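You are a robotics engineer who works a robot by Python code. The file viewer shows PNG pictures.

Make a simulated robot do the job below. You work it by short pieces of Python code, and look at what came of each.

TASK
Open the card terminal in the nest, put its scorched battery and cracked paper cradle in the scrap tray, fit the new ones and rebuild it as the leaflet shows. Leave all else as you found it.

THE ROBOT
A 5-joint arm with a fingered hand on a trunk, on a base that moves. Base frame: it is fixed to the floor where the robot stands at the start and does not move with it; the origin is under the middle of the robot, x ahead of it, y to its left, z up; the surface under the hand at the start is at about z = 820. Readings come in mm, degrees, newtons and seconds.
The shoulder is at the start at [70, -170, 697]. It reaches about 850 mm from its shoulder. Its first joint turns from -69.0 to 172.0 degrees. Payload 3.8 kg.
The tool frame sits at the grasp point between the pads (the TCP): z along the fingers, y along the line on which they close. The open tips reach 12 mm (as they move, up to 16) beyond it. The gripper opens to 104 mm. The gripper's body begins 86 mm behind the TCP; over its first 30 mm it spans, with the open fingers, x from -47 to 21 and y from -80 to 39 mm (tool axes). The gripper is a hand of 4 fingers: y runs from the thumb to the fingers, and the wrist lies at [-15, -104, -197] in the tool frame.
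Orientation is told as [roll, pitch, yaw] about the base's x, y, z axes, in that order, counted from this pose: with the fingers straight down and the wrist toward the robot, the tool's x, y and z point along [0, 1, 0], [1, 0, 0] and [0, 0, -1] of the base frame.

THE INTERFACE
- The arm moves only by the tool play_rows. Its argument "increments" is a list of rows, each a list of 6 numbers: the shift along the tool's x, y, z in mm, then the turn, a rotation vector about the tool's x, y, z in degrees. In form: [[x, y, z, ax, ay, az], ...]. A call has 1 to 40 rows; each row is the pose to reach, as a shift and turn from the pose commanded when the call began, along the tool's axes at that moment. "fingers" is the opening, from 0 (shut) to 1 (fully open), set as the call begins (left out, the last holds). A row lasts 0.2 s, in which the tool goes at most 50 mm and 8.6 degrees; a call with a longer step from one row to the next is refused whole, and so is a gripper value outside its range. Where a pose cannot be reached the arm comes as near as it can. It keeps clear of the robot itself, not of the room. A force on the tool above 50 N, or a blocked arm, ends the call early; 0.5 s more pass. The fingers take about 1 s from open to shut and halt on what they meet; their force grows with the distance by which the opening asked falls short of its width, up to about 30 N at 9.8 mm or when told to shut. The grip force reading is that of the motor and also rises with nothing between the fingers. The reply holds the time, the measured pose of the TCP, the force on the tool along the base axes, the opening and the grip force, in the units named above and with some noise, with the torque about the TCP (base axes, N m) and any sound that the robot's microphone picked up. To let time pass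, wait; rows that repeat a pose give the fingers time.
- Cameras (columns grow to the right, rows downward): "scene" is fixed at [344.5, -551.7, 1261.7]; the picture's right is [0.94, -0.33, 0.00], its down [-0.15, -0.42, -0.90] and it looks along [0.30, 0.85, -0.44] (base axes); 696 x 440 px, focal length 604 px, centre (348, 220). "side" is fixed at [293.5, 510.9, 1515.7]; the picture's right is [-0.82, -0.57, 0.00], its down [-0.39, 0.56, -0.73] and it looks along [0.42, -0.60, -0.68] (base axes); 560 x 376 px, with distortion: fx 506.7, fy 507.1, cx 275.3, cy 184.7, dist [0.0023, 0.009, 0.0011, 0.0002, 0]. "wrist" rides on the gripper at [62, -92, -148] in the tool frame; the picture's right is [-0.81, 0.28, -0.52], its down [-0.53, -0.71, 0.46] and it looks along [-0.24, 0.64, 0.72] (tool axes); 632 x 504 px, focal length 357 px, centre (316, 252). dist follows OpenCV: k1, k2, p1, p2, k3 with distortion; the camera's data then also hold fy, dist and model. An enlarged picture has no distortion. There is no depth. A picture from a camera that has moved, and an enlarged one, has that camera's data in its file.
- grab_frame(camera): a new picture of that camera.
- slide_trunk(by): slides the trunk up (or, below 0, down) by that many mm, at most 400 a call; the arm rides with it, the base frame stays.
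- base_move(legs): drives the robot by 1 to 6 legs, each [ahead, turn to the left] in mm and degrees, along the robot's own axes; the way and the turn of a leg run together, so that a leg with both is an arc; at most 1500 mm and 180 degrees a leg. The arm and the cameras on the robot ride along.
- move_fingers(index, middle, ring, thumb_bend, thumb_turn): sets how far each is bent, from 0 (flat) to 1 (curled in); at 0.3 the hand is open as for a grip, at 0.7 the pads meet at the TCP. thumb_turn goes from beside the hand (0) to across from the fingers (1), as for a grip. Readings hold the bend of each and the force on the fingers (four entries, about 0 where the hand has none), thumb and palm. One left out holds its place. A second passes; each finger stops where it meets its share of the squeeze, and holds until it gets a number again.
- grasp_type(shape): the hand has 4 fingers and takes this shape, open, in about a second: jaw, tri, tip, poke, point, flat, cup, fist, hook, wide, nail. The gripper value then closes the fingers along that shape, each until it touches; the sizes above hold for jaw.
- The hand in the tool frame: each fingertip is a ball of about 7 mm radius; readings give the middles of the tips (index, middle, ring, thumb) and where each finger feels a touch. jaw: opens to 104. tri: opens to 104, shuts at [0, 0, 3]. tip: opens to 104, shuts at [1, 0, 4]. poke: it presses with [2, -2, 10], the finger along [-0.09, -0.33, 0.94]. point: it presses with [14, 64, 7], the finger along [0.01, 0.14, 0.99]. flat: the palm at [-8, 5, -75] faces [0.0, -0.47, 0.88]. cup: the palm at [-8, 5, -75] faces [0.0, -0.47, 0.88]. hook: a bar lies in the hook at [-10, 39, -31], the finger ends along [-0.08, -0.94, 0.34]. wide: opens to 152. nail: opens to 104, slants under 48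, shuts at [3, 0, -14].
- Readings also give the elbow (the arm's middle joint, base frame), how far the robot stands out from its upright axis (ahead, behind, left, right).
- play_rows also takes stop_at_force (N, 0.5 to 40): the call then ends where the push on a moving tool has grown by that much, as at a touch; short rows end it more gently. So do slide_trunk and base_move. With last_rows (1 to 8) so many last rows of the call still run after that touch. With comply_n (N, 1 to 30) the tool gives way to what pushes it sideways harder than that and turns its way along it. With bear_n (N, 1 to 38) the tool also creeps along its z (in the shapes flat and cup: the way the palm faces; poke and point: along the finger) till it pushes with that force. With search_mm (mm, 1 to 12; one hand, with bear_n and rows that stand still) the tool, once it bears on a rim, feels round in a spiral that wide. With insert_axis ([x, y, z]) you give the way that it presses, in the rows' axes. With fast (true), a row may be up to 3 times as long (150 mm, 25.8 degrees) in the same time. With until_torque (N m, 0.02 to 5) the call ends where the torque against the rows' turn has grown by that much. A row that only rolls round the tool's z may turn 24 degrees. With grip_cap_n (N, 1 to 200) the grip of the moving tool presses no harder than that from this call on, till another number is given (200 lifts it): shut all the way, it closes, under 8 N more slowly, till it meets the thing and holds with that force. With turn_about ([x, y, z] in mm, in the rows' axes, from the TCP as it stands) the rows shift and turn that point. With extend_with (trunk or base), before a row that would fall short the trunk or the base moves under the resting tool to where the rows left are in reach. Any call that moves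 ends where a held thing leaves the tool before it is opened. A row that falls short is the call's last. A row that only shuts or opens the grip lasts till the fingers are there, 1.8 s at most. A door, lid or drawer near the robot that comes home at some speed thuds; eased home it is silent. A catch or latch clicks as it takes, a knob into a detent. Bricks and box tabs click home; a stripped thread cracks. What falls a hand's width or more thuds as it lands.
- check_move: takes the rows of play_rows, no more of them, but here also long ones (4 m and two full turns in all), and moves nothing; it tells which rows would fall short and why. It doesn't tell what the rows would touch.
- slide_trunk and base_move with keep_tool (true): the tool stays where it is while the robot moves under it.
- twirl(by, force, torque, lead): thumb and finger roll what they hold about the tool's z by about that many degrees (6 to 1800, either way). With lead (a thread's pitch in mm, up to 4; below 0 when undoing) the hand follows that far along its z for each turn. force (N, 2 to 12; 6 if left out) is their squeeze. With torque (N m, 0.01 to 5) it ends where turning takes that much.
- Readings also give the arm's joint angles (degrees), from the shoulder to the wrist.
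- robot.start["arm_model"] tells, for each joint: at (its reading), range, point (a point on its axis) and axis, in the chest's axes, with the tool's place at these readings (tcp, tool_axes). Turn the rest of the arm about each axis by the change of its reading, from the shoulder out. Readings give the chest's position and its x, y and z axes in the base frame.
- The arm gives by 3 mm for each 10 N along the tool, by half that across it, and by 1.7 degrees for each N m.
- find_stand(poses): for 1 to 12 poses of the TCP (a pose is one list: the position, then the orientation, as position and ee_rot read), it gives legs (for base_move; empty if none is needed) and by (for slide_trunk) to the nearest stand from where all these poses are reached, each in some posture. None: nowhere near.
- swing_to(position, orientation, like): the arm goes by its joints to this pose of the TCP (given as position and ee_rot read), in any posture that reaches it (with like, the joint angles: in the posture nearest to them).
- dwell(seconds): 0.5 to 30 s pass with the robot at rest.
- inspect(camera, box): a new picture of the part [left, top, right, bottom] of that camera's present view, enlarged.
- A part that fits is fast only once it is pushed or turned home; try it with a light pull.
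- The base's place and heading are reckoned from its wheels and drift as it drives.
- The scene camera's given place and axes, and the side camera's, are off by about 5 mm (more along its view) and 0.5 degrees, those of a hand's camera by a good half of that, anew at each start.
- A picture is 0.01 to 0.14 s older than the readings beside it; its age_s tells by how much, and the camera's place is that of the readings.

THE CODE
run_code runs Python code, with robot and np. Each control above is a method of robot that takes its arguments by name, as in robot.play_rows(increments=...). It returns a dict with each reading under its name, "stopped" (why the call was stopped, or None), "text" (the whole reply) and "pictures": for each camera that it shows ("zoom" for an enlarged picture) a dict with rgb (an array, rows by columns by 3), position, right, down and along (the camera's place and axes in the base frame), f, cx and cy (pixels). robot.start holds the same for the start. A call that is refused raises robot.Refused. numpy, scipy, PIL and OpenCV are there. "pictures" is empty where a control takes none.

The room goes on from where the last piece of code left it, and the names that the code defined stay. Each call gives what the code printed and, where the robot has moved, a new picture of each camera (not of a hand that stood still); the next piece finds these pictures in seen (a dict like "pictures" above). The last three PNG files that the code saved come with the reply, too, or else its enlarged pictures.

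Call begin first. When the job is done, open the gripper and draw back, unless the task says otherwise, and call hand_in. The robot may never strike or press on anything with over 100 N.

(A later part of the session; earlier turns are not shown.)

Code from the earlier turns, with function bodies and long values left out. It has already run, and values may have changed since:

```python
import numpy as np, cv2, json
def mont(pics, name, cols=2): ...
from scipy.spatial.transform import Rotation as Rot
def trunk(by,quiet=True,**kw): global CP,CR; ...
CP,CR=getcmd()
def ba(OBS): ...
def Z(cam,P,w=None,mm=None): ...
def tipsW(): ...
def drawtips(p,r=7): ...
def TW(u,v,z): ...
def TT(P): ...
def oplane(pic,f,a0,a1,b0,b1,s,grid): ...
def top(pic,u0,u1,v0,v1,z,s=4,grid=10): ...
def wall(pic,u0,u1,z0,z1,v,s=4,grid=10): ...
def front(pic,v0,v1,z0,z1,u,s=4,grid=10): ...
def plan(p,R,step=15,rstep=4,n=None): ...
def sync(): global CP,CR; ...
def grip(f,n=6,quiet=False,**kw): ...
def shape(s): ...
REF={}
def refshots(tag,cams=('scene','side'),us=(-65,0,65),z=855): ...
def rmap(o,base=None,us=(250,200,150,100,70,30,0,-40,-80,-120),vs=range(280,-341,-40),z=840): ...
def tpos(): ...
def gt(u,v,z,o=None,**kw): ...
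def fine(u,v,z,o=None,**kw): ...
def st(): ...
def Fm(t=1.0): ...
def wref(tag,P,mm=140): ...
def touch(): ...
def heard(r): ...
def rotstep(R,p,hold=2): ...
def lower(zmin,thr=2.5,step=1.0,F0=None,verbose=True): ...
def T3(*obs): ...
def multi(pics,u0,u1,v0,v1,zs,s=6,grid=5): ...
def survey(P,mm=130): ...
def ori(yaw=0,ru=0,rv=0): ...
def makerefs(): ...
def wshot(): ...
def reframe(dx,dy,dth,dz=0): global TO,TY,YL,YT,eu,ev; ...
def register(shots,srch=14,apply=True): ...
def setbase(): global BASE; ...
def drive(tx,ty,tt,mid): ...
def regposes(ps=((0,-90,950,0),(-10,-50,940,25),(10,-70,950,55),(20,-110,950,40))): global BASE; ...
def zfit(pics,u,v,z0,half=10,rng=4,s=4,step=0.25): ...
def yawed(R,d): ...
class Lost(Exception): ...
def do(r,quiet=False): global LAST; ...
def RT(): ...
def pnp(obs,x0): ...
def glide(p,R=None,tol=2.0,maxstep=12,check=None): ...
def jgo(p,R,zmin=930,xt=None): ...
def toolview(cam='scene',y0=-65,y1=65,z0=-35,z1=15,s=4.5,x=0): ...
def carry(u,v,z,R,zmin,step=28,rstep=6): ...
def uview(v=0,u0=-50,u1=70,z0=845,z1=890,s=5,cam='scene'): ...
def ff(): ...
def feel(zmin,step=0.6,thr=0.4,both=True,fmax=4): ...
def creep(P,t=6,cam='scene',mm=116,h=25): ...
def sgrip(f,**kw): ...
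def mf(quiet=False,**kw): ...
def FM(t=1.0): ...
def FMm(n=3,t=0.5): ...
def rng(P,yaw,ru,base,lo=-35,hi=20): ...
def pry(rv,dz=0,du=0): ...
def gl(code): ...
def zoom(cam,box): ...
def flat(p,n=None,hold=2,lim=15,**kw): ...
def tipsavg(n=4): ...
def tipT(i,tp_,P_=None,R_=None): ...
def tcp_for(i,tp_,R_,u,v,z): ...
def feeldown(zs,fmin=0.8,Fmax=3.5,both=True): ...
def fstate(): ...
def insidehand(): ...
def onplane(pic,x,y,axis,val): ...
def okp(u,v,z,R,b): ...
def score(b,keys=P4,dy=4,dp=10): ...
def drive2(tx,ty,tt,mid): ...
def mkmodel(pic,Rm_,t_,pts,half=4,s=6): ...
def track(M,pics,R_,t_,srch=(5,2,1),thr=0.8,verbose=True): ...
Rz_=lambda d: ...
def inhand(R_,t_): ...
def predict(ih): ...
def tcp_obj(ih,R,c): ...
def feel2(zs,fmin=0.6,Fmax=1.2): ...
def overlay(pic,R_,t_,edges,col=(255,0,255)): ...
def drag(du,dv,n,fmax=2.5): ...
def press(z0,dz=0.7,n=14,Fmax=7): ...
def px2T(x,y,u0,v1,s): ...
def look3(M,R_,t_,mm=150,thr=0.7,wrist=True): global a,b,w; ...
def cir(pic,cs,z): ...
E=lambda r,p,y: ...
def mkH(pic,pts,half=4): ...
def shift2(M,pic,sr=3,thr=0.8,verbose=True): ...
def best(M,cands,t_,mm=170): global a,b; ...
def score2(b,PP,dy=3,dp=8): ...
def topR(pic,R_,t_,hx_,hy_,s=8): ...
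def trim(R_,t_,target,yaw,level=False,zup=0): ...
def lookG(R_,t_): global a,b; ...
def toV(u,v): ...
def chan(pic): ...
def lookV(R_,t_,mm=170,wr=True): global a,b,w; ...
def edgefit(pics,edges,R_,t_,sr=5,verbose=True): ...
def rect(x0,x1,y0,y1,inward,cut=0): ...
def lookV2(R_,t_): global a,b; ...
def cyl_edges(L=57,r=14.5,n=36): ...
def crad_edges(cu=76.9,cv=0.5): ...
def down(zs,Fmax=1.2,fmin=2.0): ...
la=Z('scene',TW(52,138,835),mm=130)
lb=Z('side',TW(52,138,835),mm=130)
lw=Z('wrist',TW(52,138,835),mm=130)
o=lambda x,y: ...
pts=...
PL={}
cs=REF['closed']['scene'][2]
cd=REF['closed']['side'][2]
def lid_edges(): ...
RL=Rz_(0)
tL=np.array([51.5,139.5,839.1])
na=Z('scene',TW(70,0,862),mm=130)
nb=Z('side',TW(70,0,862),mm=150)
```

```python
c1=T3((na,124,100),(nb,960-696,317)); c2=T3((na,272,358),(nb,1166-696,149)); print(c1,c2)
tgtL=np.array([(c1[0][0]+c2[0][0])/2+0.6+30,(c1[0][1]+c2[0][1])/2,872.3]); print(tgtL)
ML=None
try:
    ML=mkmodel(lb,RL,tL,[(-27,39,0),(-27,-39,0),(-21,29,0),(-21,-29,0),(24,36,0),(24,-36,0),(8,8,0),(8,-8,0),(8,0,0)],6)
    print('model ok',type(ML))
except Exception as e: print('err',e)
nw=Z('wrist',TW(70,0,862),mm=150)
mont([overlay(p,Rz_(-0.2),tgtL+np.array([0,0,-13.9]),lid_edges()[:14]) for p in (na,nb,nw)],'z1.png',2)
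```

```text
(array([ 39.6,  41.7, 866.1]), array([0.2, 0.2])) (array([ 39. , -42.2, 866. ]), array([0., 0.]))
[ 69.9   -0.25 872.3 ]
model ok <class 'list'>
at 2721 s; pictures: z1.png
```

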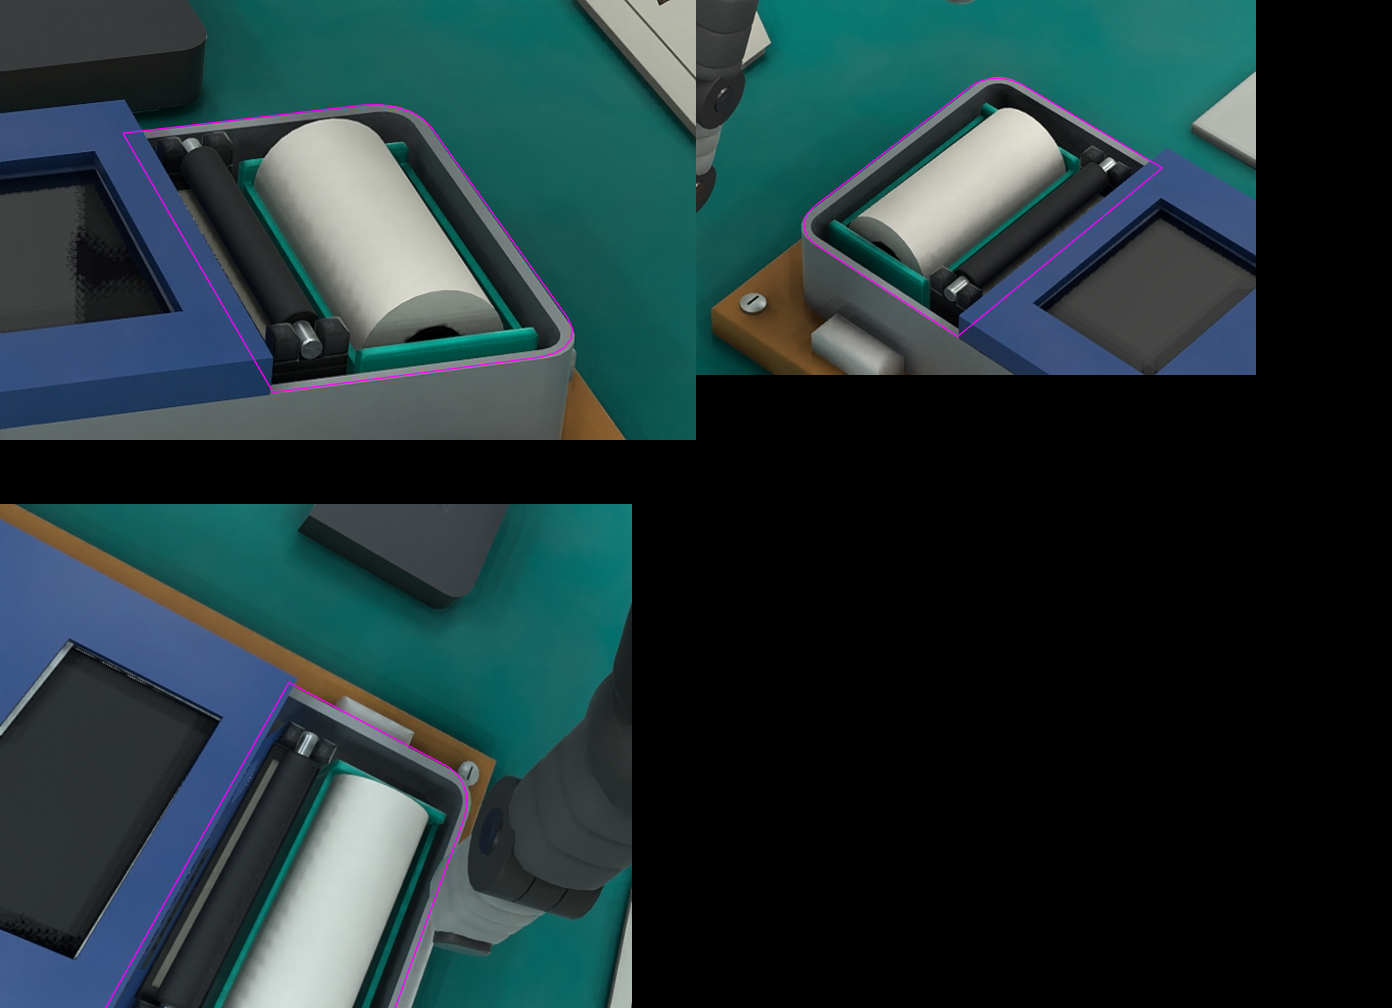

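```python
tgtL=np.array([70.1,-0.2,872.3])
grip(0.93,n=4)
RgL=ori(90,0.7)
fine(51,139.5,870,RgL,zmin=865)
fine(51,139.5,848,RgL,zmin=845)
tp=tipsavg(2); print(tp); print([tipT(i,tp) for i in range(4)])
a=Z('scene',TW(52,138,840),mm=150); b=Z('side',TW(52,138,840),mm=150); w=Z('wrist',TW(52,138,840),mm=150)
mont([a,b,w],'z1.png',2)
```

```text
w 96.1 f 0.0 [0.0, 0.0, 0.1, 0.0, 0.0, 0.0] tips [[7.4, 57.0, 4.2], [-8.3, 54.6, 3.9], [-25.0, -6.5, -54.8], [-0.1, -56.0, 2.3]] F [-0.5, 0.3, 0.8]
T cmd [ 50.9 139.4 870.1] [-0.01 -0.72 83.84] read [ 50.21 139.33 871.1 ] [-0.2, -0.6, 84.1] F [-0.3, 0.0, 0.5] w 96.0 
T cmd [ 50.83 139.26 848.07] [-0.03 -0.66 83.83] read [ 51.28 140.55 848.7 ] [-0.2, -0.5, 84.0] F [-0.2, -0.8, -0.1] w 96.0 
[[  7.4  57.    4.2]
 [ -8.3  54.6   3.9]
 [-25.   -6.5 -54.8]
 [ -0.1 -56.    2.3]]
[array([ 43.43, 196.3 , 844.52]), array([ 59.13, 193.9 , 844.8 ]), array([ 75.8 , 132.13, 902.8 ]), array([ 50.93,  83.29, 845.12])]
at 2728 s; pictures: scene, wrist, side, z1.png
```

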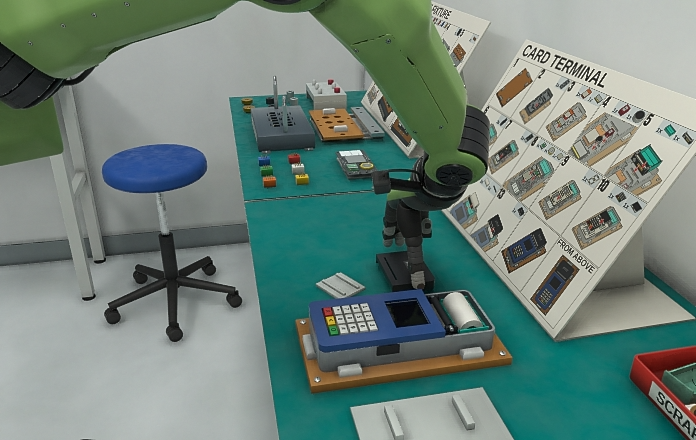

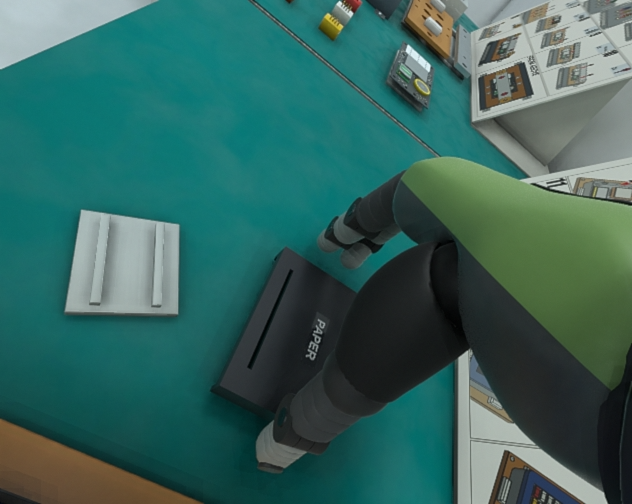

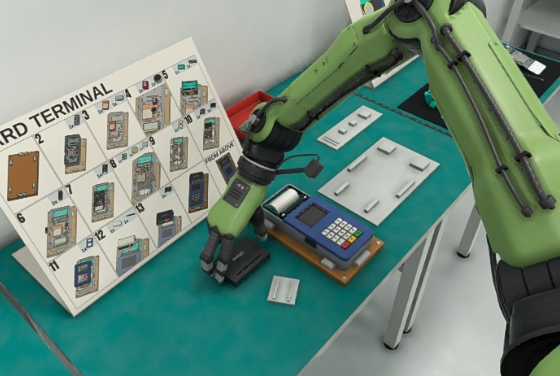

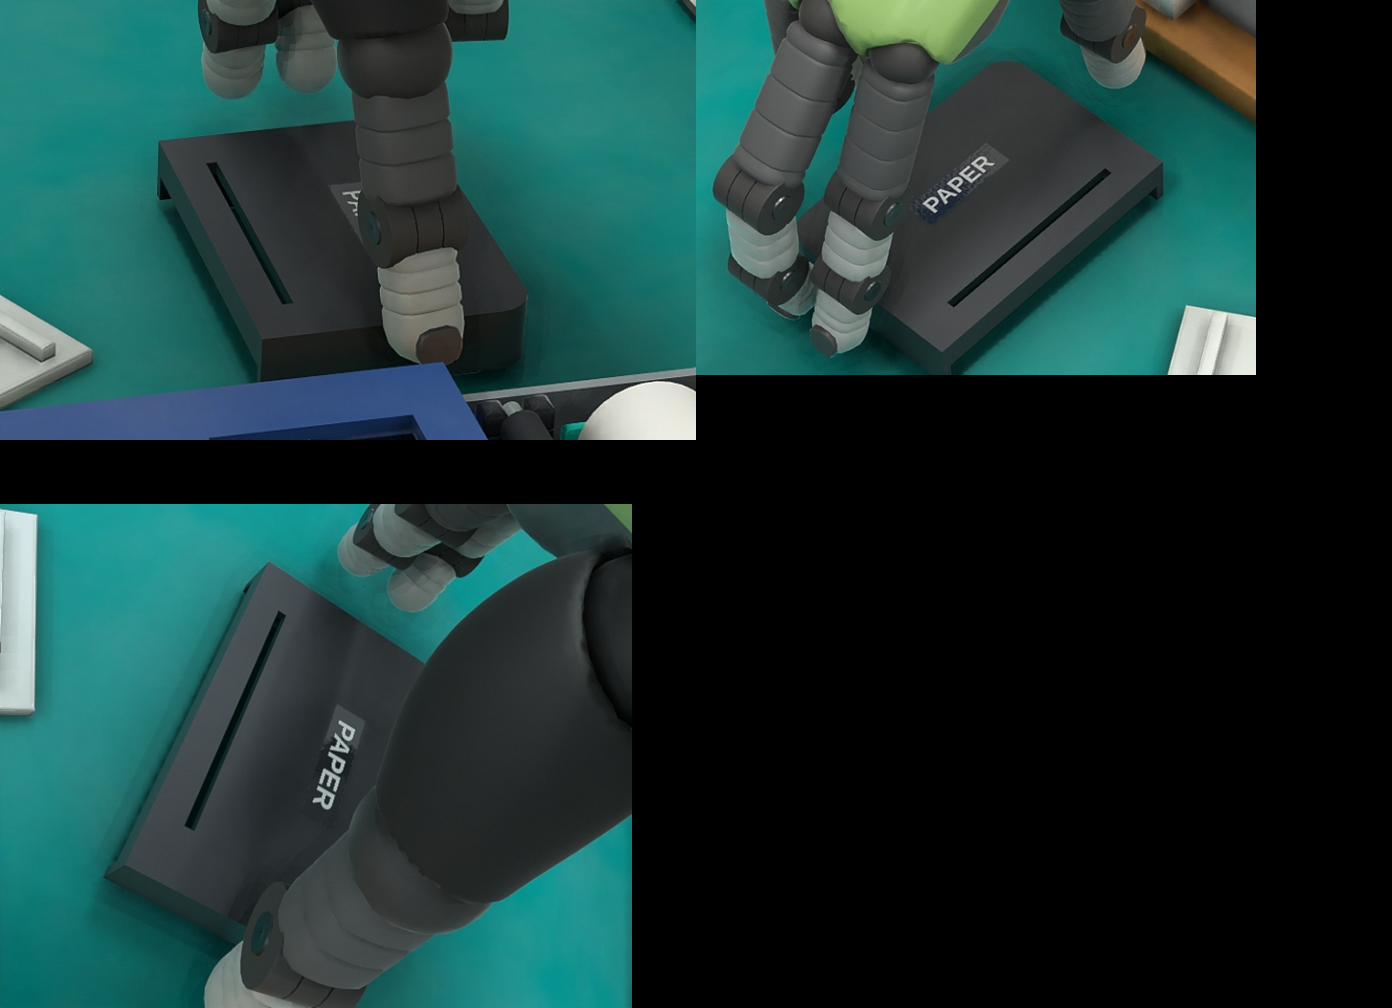

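```python
trunk(833.5-CP[2]); st(); print(ff())
grip(0.86,n=3)
grip(0,n=10,grip_cap_n=5); print(ff(),touch())
r_=look3(ML,RL,tL,150,0.6,False); print(r_ if r_ is None else [np.round(x,2) if hasattr(x,'shape') else type(x) for x in r_])
```

```text
T cmd [ 50.83 139.26 833.5 ] [-0.03 -0.66 83.83] read [ 50.12 140.13 834.2 ] [-0.1, -0.7, 84.1] F [-0.2, 0.0, 0.8] w 96.0 
[0.  0.1 0.  0.1]
w 89.6 f 0.1 [0.1, 0.0, 0.1, 0.0, 0.1, 0.0] tips [[9.1, 52.0, 4.5], [-8.5, 52.3, 4.6], [-25.0, -6.5, -54.8], [-0.4, -52.8, 3.3]] F [-0.4, 0.8, -0.2]
w 82.5 f 5.2 [2.1, 2.1, 0.1, 0.0, 4.1, 0.1] tips [[9.3, 48.1, 4.4], [-9.2, 47.4, 3.6], [-24.5, -4.5, -63.8], [0.5, -47.7, 3.4]] F [-0.2, 0.7, 0.5]
[2.1 2.1 0.1 4.1]  [[9.3, 42.8, 2.0], [-8.8, 43.7, 4.1], -, [-0.8, -40.8, 1.7]]
track n 10 med px 0.05 t [ 51.18 141.79 839.28] rpy [ 0.02 -0.49  0.49]
[array([[ 1.  , -0.01, -0.01],
       [ 0.01,  1.  , -0.  ],
       [ 0.01,  0.  ,  1.  ]]), array([ 51.18, 141.79, 839.28])]
at 2733 s; pictures: scene, wrist, side, 5621_zoom.png, 5622_zoom.png
```

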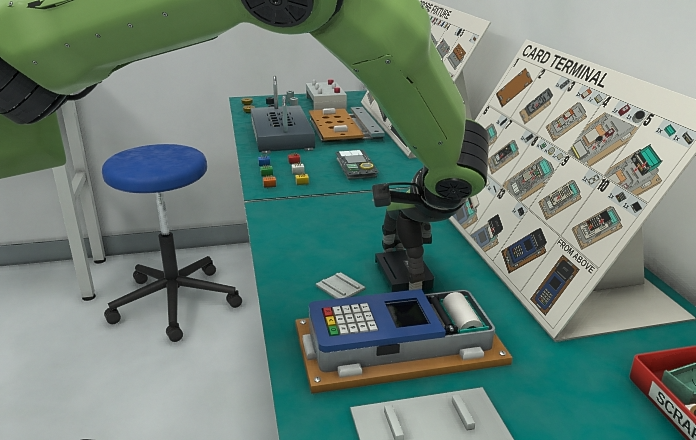

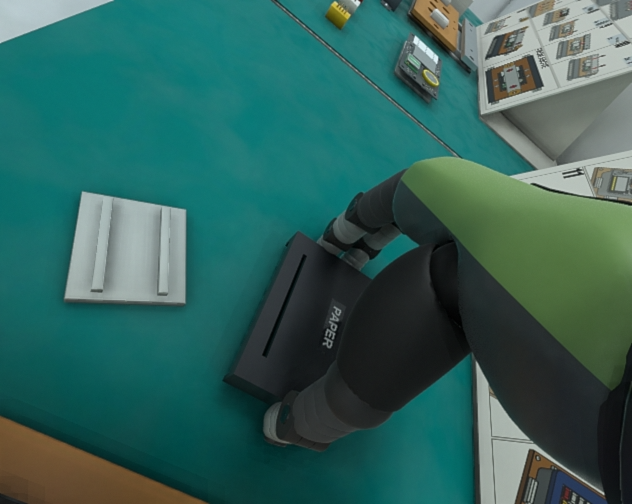

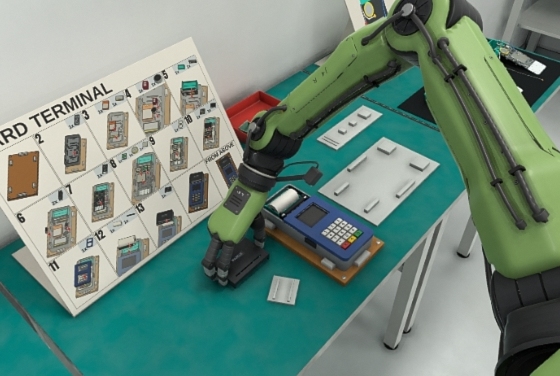

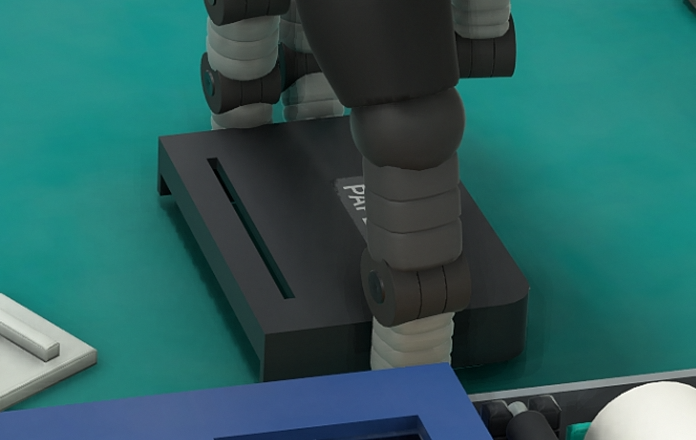

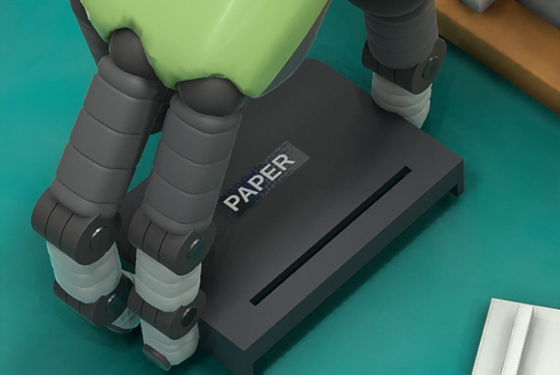

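```python
ihL=inhand(*r_)
trunk(4); print(ff(),touch())
trunk(8); print(ff(),touch())
do(robot.dwell(seconds=1.0),True); print(ff(),touch())
Rp,tp_=predict(ihL); print(tp_)
r_=look3(ML,Rp,tp_,150,0.6,False)
a=Z('scene',TW(*tp_),mm=150); b=Z('side',TW(*tp_),mm=150); w=Z('wrist',TW(*tp_),mm=150)
mont([overlay(p,r_[0],r_[1],lid_edges()) for p in (a,b,w)],'z1.png',2)
```

```text
[2.  2.  0.1 4.2]  [[8.8, 43.0, 1.4], [-8.5, 42.5, 4.5], -, [0.4, -40.7, 2.4]]
[2.  2.  0.  4.1]  [[9.3, 42.0, 1.7], [-8.7, 42.6, 3.8], -, [-0.2, -41.5, 2.6]]
[2.  2.2 0.  4.2]  [[8.8, 43.2, 3.6], [-9.0, 42.9, 3.9], -, [1.0, -40.9, 2.8]]
[ 51.18 141.79 851.28]
track n 11 med px 0.16 t [ 51.57 141.53 851.16] rpy [0.49 0.43 0.21]
at 2735 s; pictures: scene, wrist, side, z1.png
```

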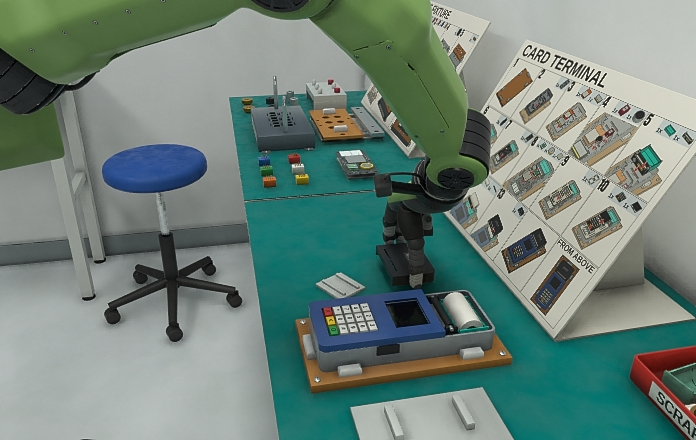

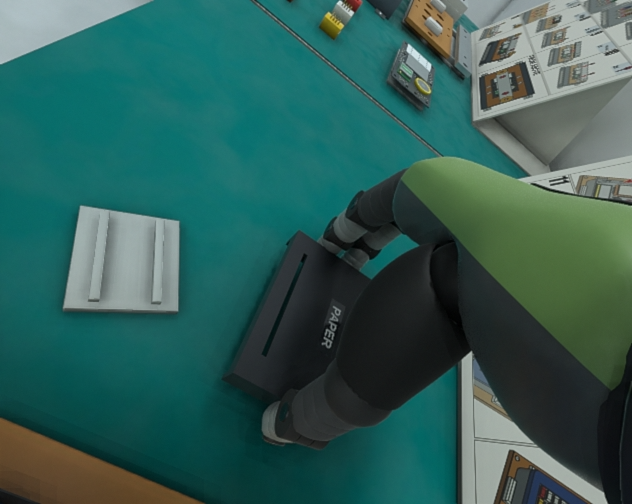

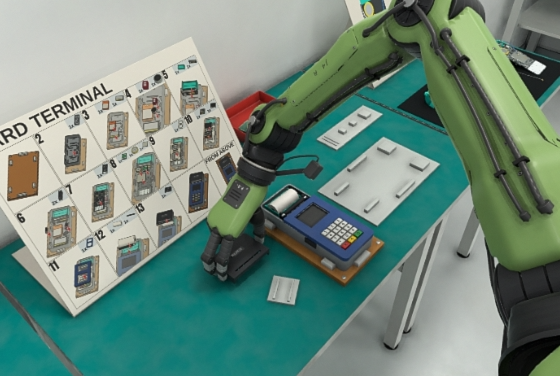

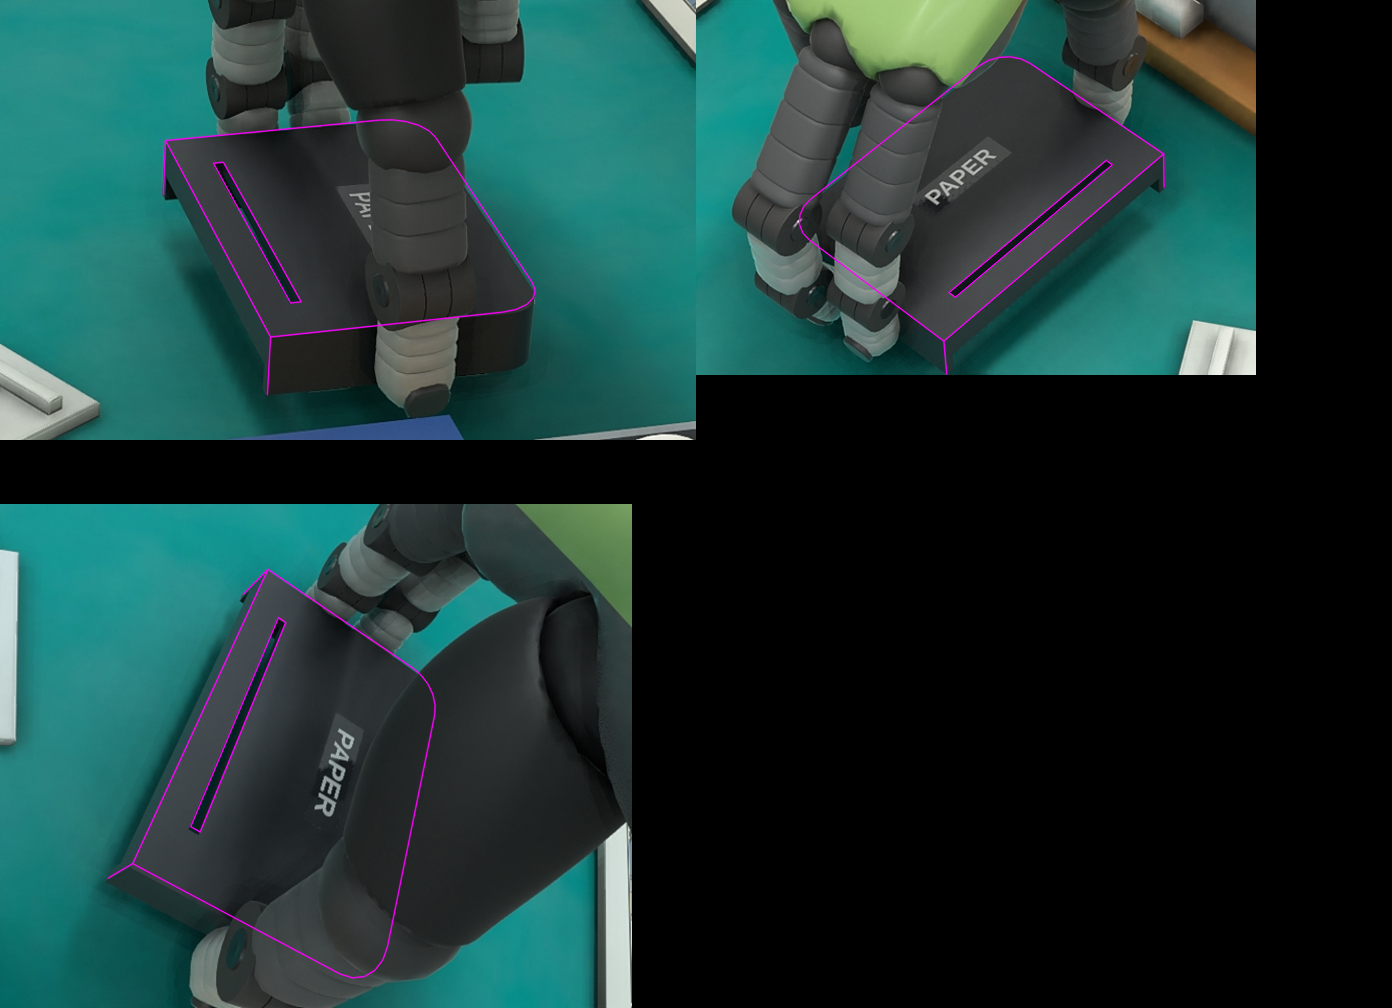

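```python
ihL=inhand(*r_)
trunk(888-CP[2]); print(ff(),touch())
RsL=ori(89.4,0.4)
tg=tcp_obj(ihL,RsL,[70.6,-0.2,893.7]); print(tg)
carry(tg[0],tg[1],888,RsL,885,step=10,rstep=3.5); st()
Rp,tp_=predict(ihL); print(tp_)
r_=look3(ML,Rp,tp_,150,0.6,False)
a=Z('scene',TW(70,0,878),mm=150); b=Z('side',TW(70,0,878),mm=160); w=Z('wrist',TW(70,0,885),mm=160)
mont([overlay(p,r_[0],r_[1],lid_edges()) for p in (a,b,w)],'z1.png',2)
```

```text
[2.  2.2 0.  4.3]  [[8.7, 43.2, 3.2], [-8.1, 42.5, 4.4], -, [1.1, -41.5, 1.7]]
[ 69.83  -2.49 888.05]
carried in 5.3 s  [[9.4, 43.1, 2.6], [-8.4, 43.1, 4.1], -, [0.1, -40.6, 1.6]] 83.4
T cmd [ 69.83  -2.49 888.  ] [ 0.   -0.4  83.23] read [ 69.99  -2.87 886.8 ] [0.1, -0.3, 83.5] F [0.2, 0.3, -1.1] w 83.4 
[ 70.6   -0.2  893.65]
track n 13 med px 0.32 t [ 70.12  -1.04 893.68] rpy [0.21 0.84 0.02]
at 2742 s; pictures: scene, wrist, side, z1.png
```

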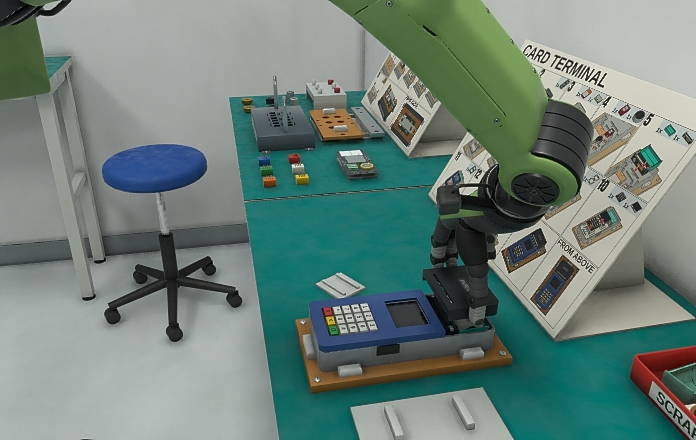

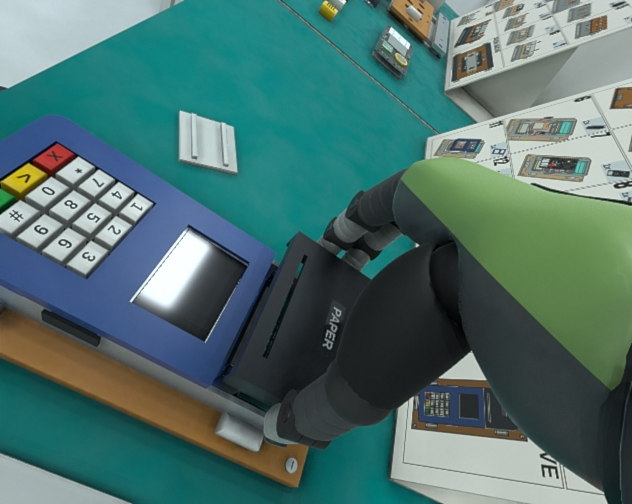

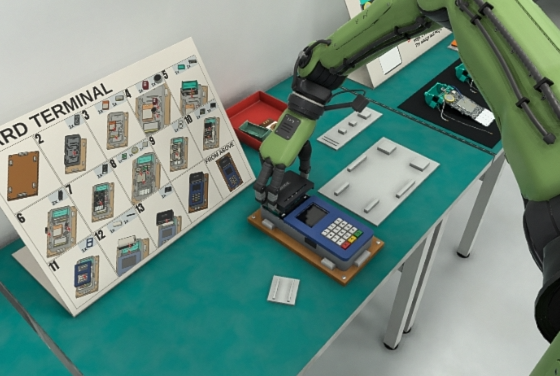

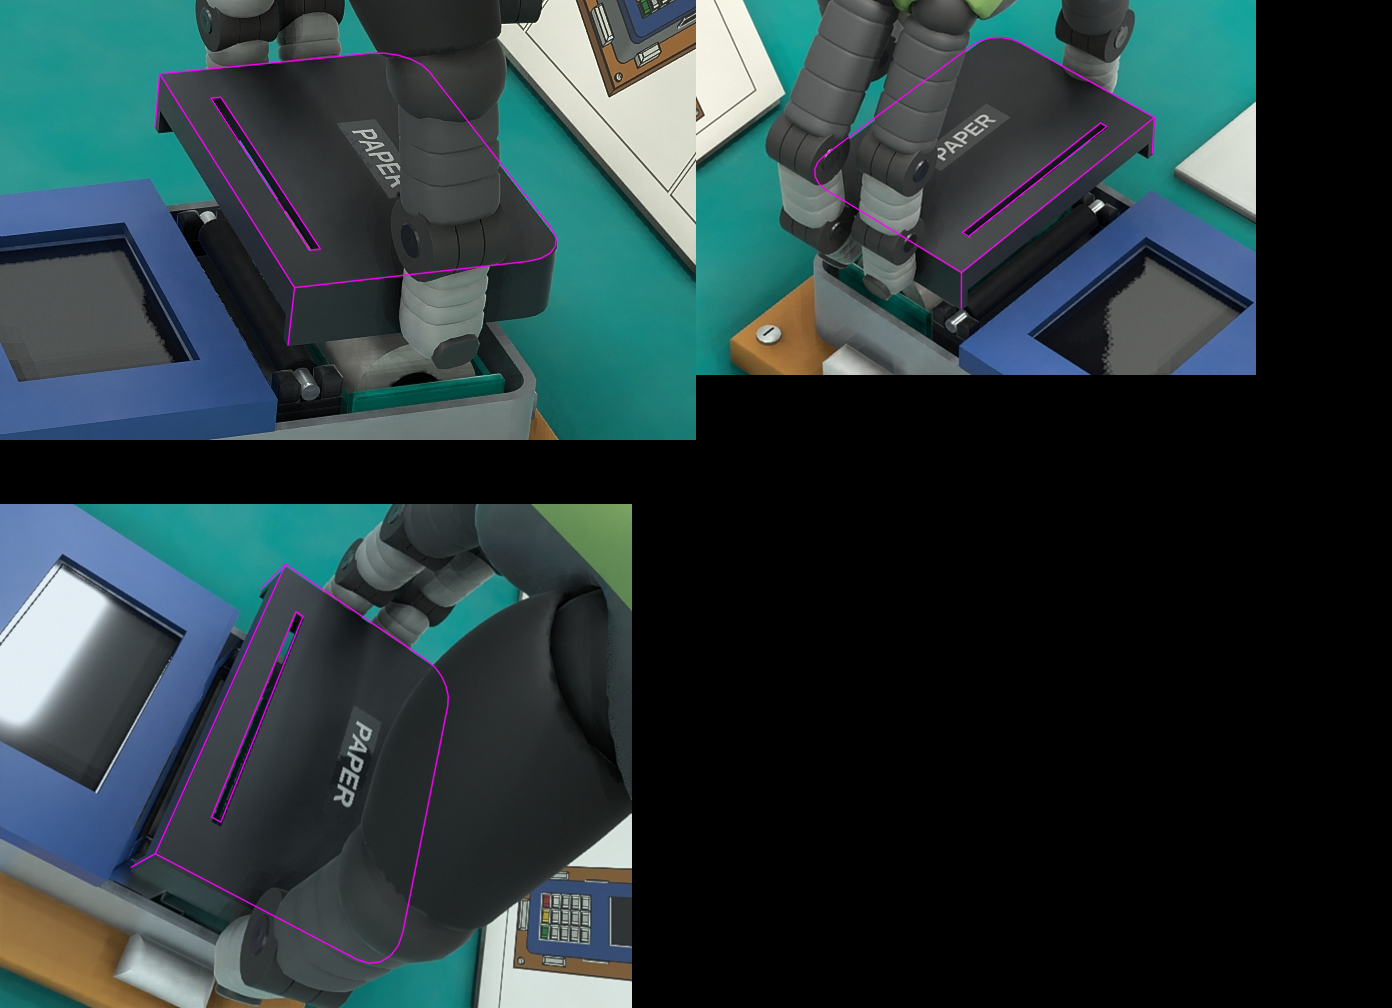

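```python
def lookL(n=2):
    global ihL
    out=[]
    for i in range(n):
        Rp,tp_=predict(ihL); r=look3(ML,Rp,tp_,150,0.6,False); out.append(r)
        if i<n-1: do(robot.dwell(seconds=0.5),True)
    t=np.mean([r[1] for r in out],0); R=Rot.from_matrix([r[0] for r in out]).mean().as_matrix()
    return R,t
ihL=inhand(*r_)
trunk(876.5-CP[2])
R_,t_=lookL(3); print(t_,Rot.from_matrix(R_).as_euler('xyz',degrees=True))
p=TT(CP); flat(TW(p[0]+70.6-t_[0],p[1]-0.2-t_[1],p[2])); st()
R_,t_=lookL(3); print(t_,Rot.from_matrix(R_).as_euler('xyz',degrees=True))
a=Z('scene',TW(70,0,870),mm=130); b=Z('side',TW(70,0,870),mm=140); w=Z('wrist',TW(60,0,870),mm=150)
mont([a,b,w],'z1.png',2)
```

```text
track n 13 med px 0.16 t [ 69.42  -1.09 882.73] rpy [-0.43  0.72 -0.48]
track n 13 med px 0.21 t [ 69.21  -1.07 882.62] rpy [-0.46  0.75 -0.47]
track n 13 med px 0.19 t [ 69.27  -1.12 882.6 ] rpy [-0.44  0.74 -0.47]
[ 69.3   -1.09 882.65] [-0.44  0.74 -0.47]
T cmd [ 71.12  -1.6  876.49] [ 0.   -0.4  82.24] read [ 70.79  -0.87 878.1 ] [-0.2, -0.6, 82.2] F [0.3, 0.1, 0.0] w 83.5 
track n 14 med px 0.15 t [ 71.03   0.17 882.93] rpy [ 0.   -1.44 -0.95]
track n 14 med px 0.19 t [ 70.95  -0.23 882.84] rpy [ 0.01 -1.44 -0.95]
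track n 14 med px 0.18 t [ 70.89  -0.25 882.79] rpy [ 0.01 -1.44 -0.95]
[ 70.95  -0.1  882.85] [ 0.01 -1.44 -0.95]
at 2746 s; pictures: scene, wrist, side, z1.png
```

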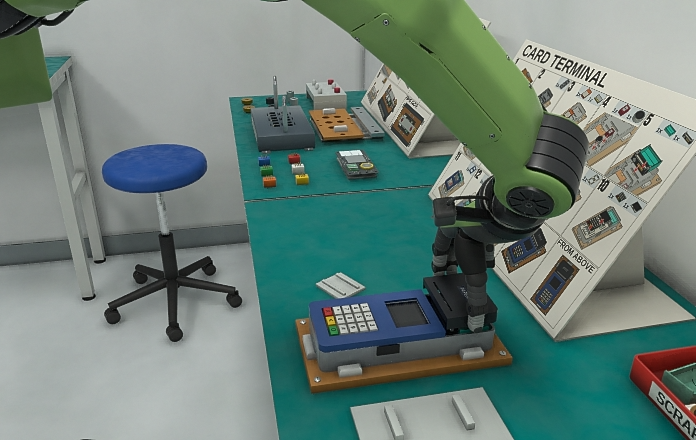

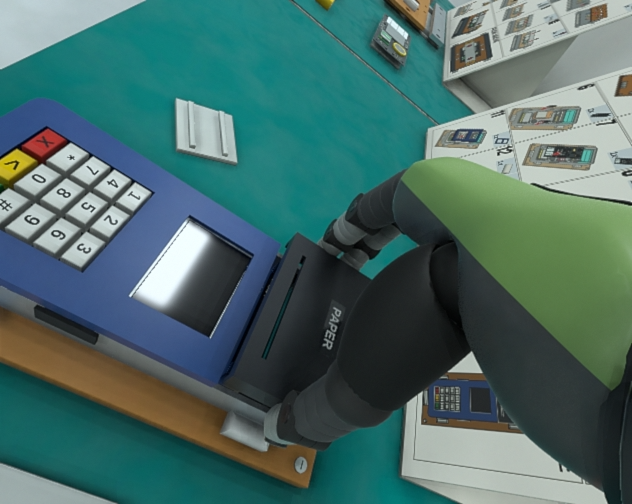

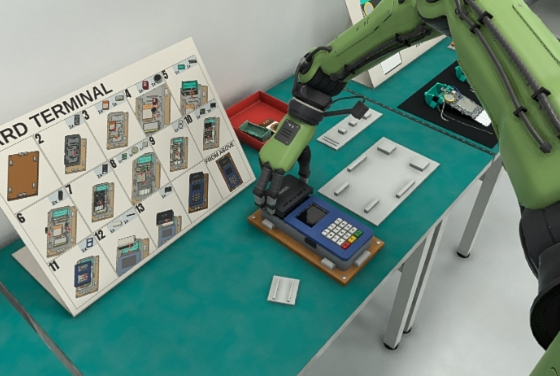

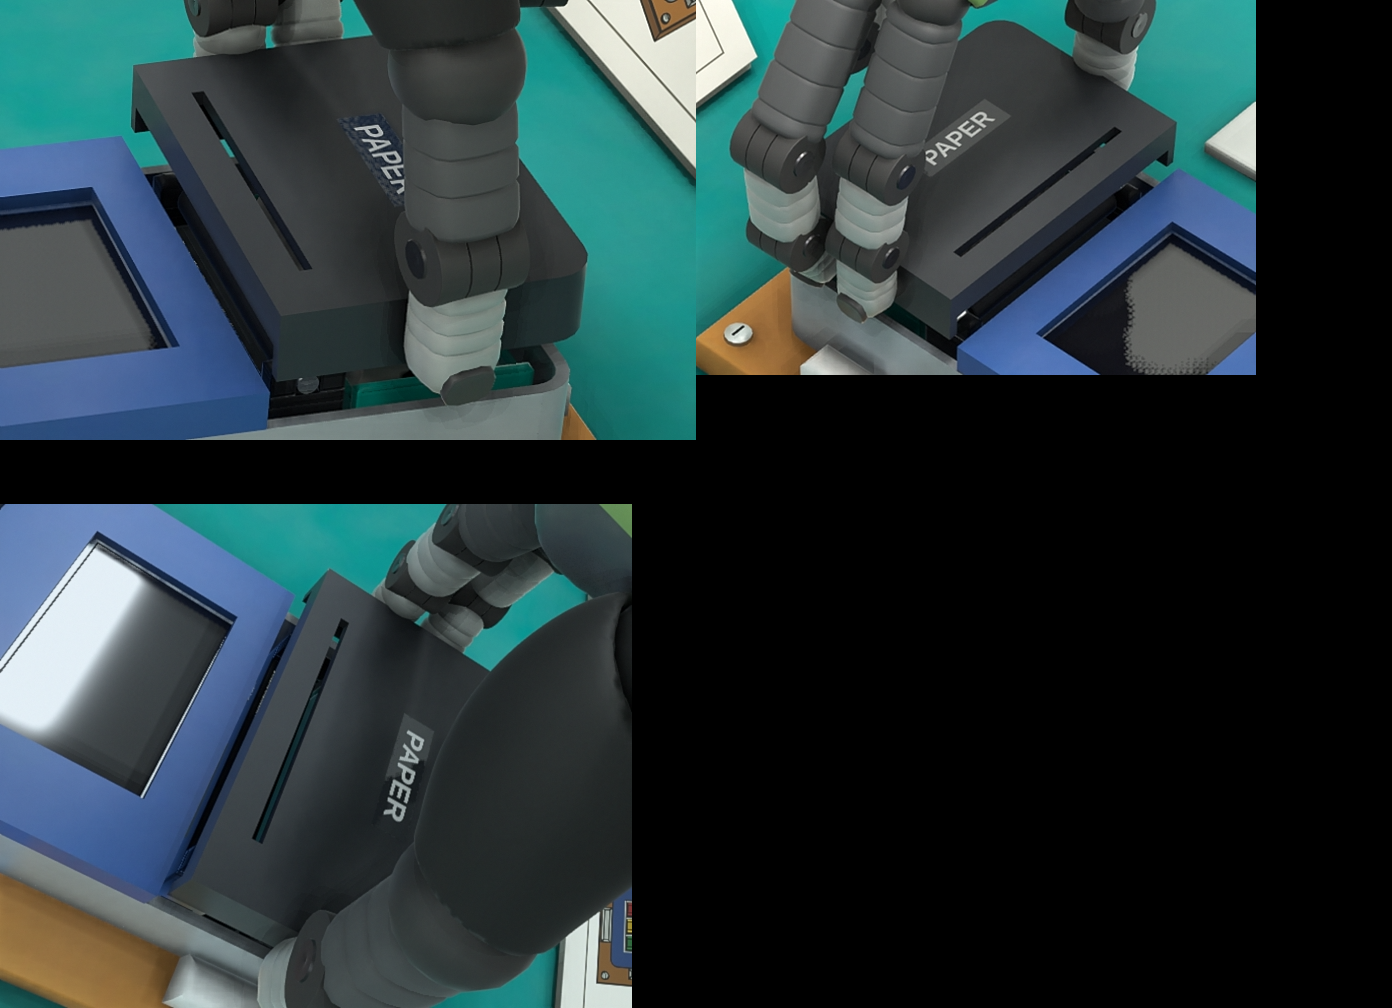

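```python
ihL=inhand(R_,t_)
down([874,871.5],Fmax=1.2,fmin=0.8)
R_,t_=lookL(2); print(t_,Rot.from_matrix(R_).as_euler('xyz',degrees=True))
a=Z('scene',TW(70,0,868),mm=130); b=Z('side',TW(70,0,868),mm=140); w=Z('wrist',TW(60,0,868),mm=150)
mont([overlay(p,R_,t_,lid_edges()) for p in (a,b,w)],'z1.png',2)
```

```text
874.0 [ 0.14 -0.21 -0.11] [1.8 2.  0.1 3.9]  [[8.6, 42.1, 2.9], [-8.8, 42.3, 4.1], -, [0.1, -42.6, 2.2]] []
871.5 [ 0.23  0.04 -0.22] [1.9 2.  0.  3.8]  [[8.8, 42.6, 3.1], [-8.6, 42.2, 4.1], -, [0.2, -42.8, 1.7]] []
track n 14 med px 0.18 t [ 71.2   -0.56 878.23] rpy [-0.28 -0.33 -1.41]
track n 14 med px 0.15 t [ 71.11  -0.56 878.17] rpy [-0.3  -0.25 -1.4 ]
[ 71.15  -0.56 878.2 ] [-0.29 -0.29 -1.41]
at 2749 s; pictures: scene, wrist, side, z1.png
```

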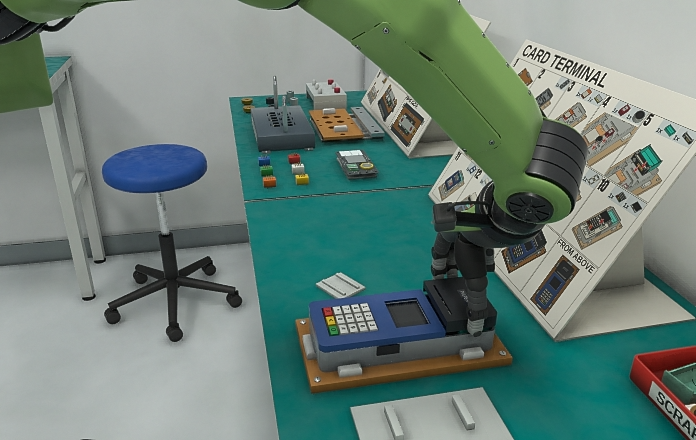

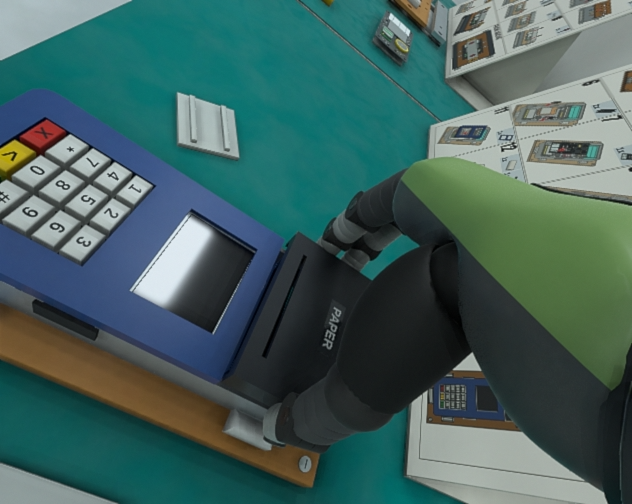

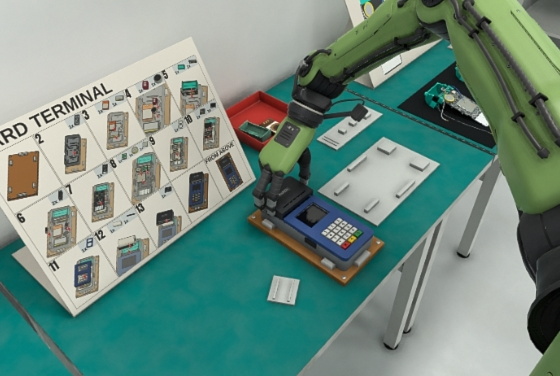

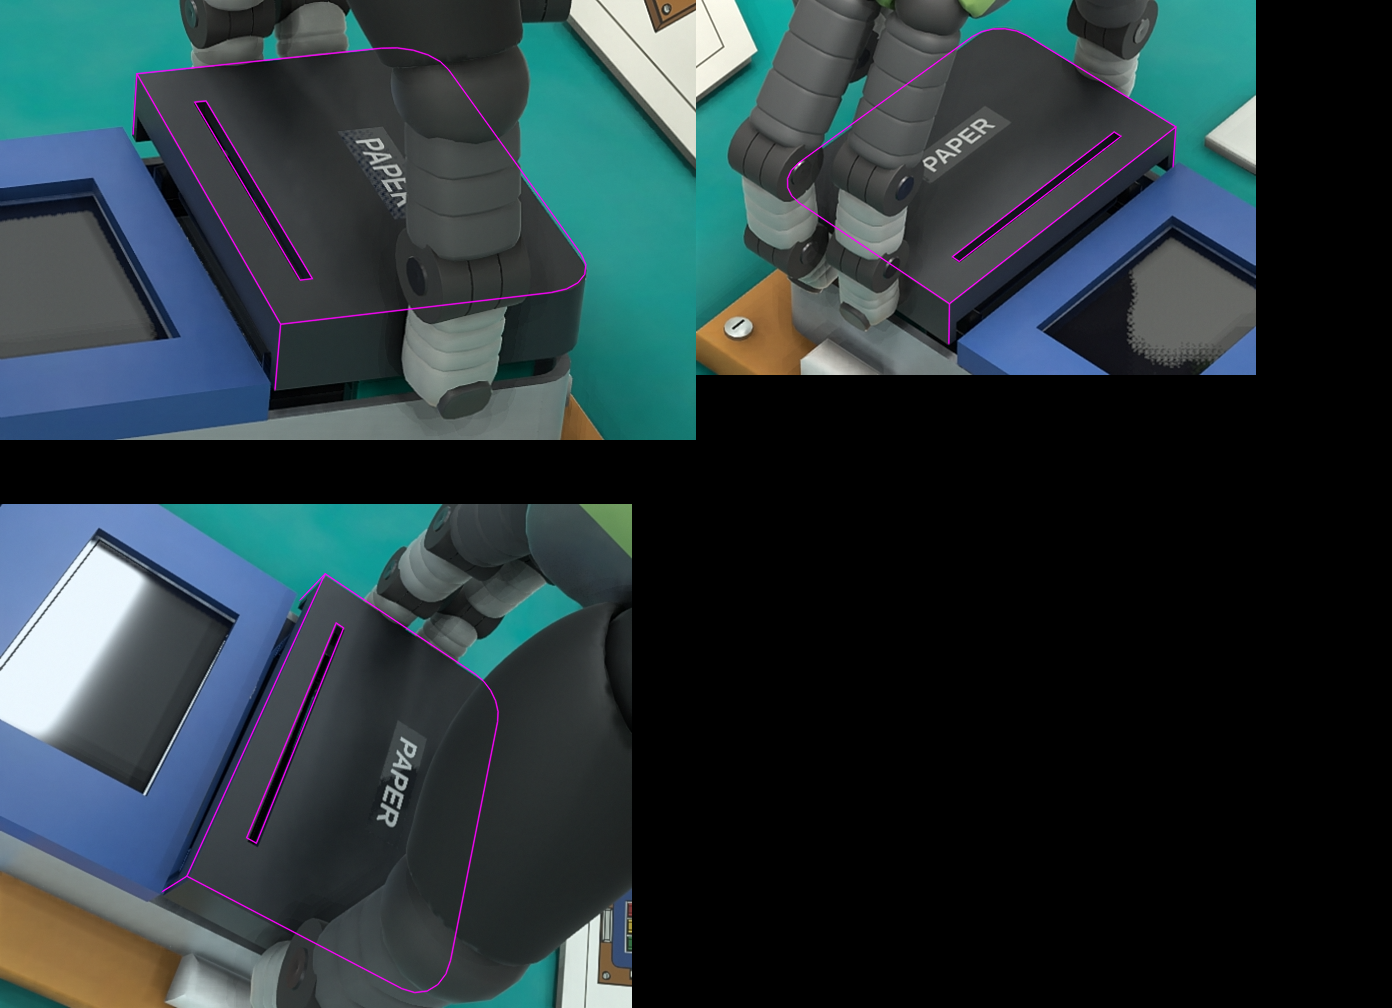

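```python
ihL=inhand(R_,t_)
p=TT(CP); flat(TW(p[0]-0.95,p[1]+0.3,p[2])); st()
R_,t_=lookL(2); print(t_,Rot.from_matrix(R_).as_euler('xyz',degrees=True))
```

```text
T cmd [ 70.17  -1.3  871.5 ] [ 0.   -0.4  83.03] read [ 71.13  -2.24 871.6 ] [-0.2, -0.4, 82.8] F [0.3, 0.0, -0.8] w 79.7 
track n 14 med px 0.15 t [ 70.24  -0.58 877.85] rpy [-0.32 -0.27 -0.92]
track n 14 med px 0.15 t [ 70.31  -0.2  877.74] rpy [ 0.03  0.58 -0.84]
[ 70.27  -0.39 877.79] [-0.15  0.15 -0.88]
at 2750 s; pictures: scene, wrist, side, 5680_zoom.png, 5682_zoom.png, 5683_zoom.png
```

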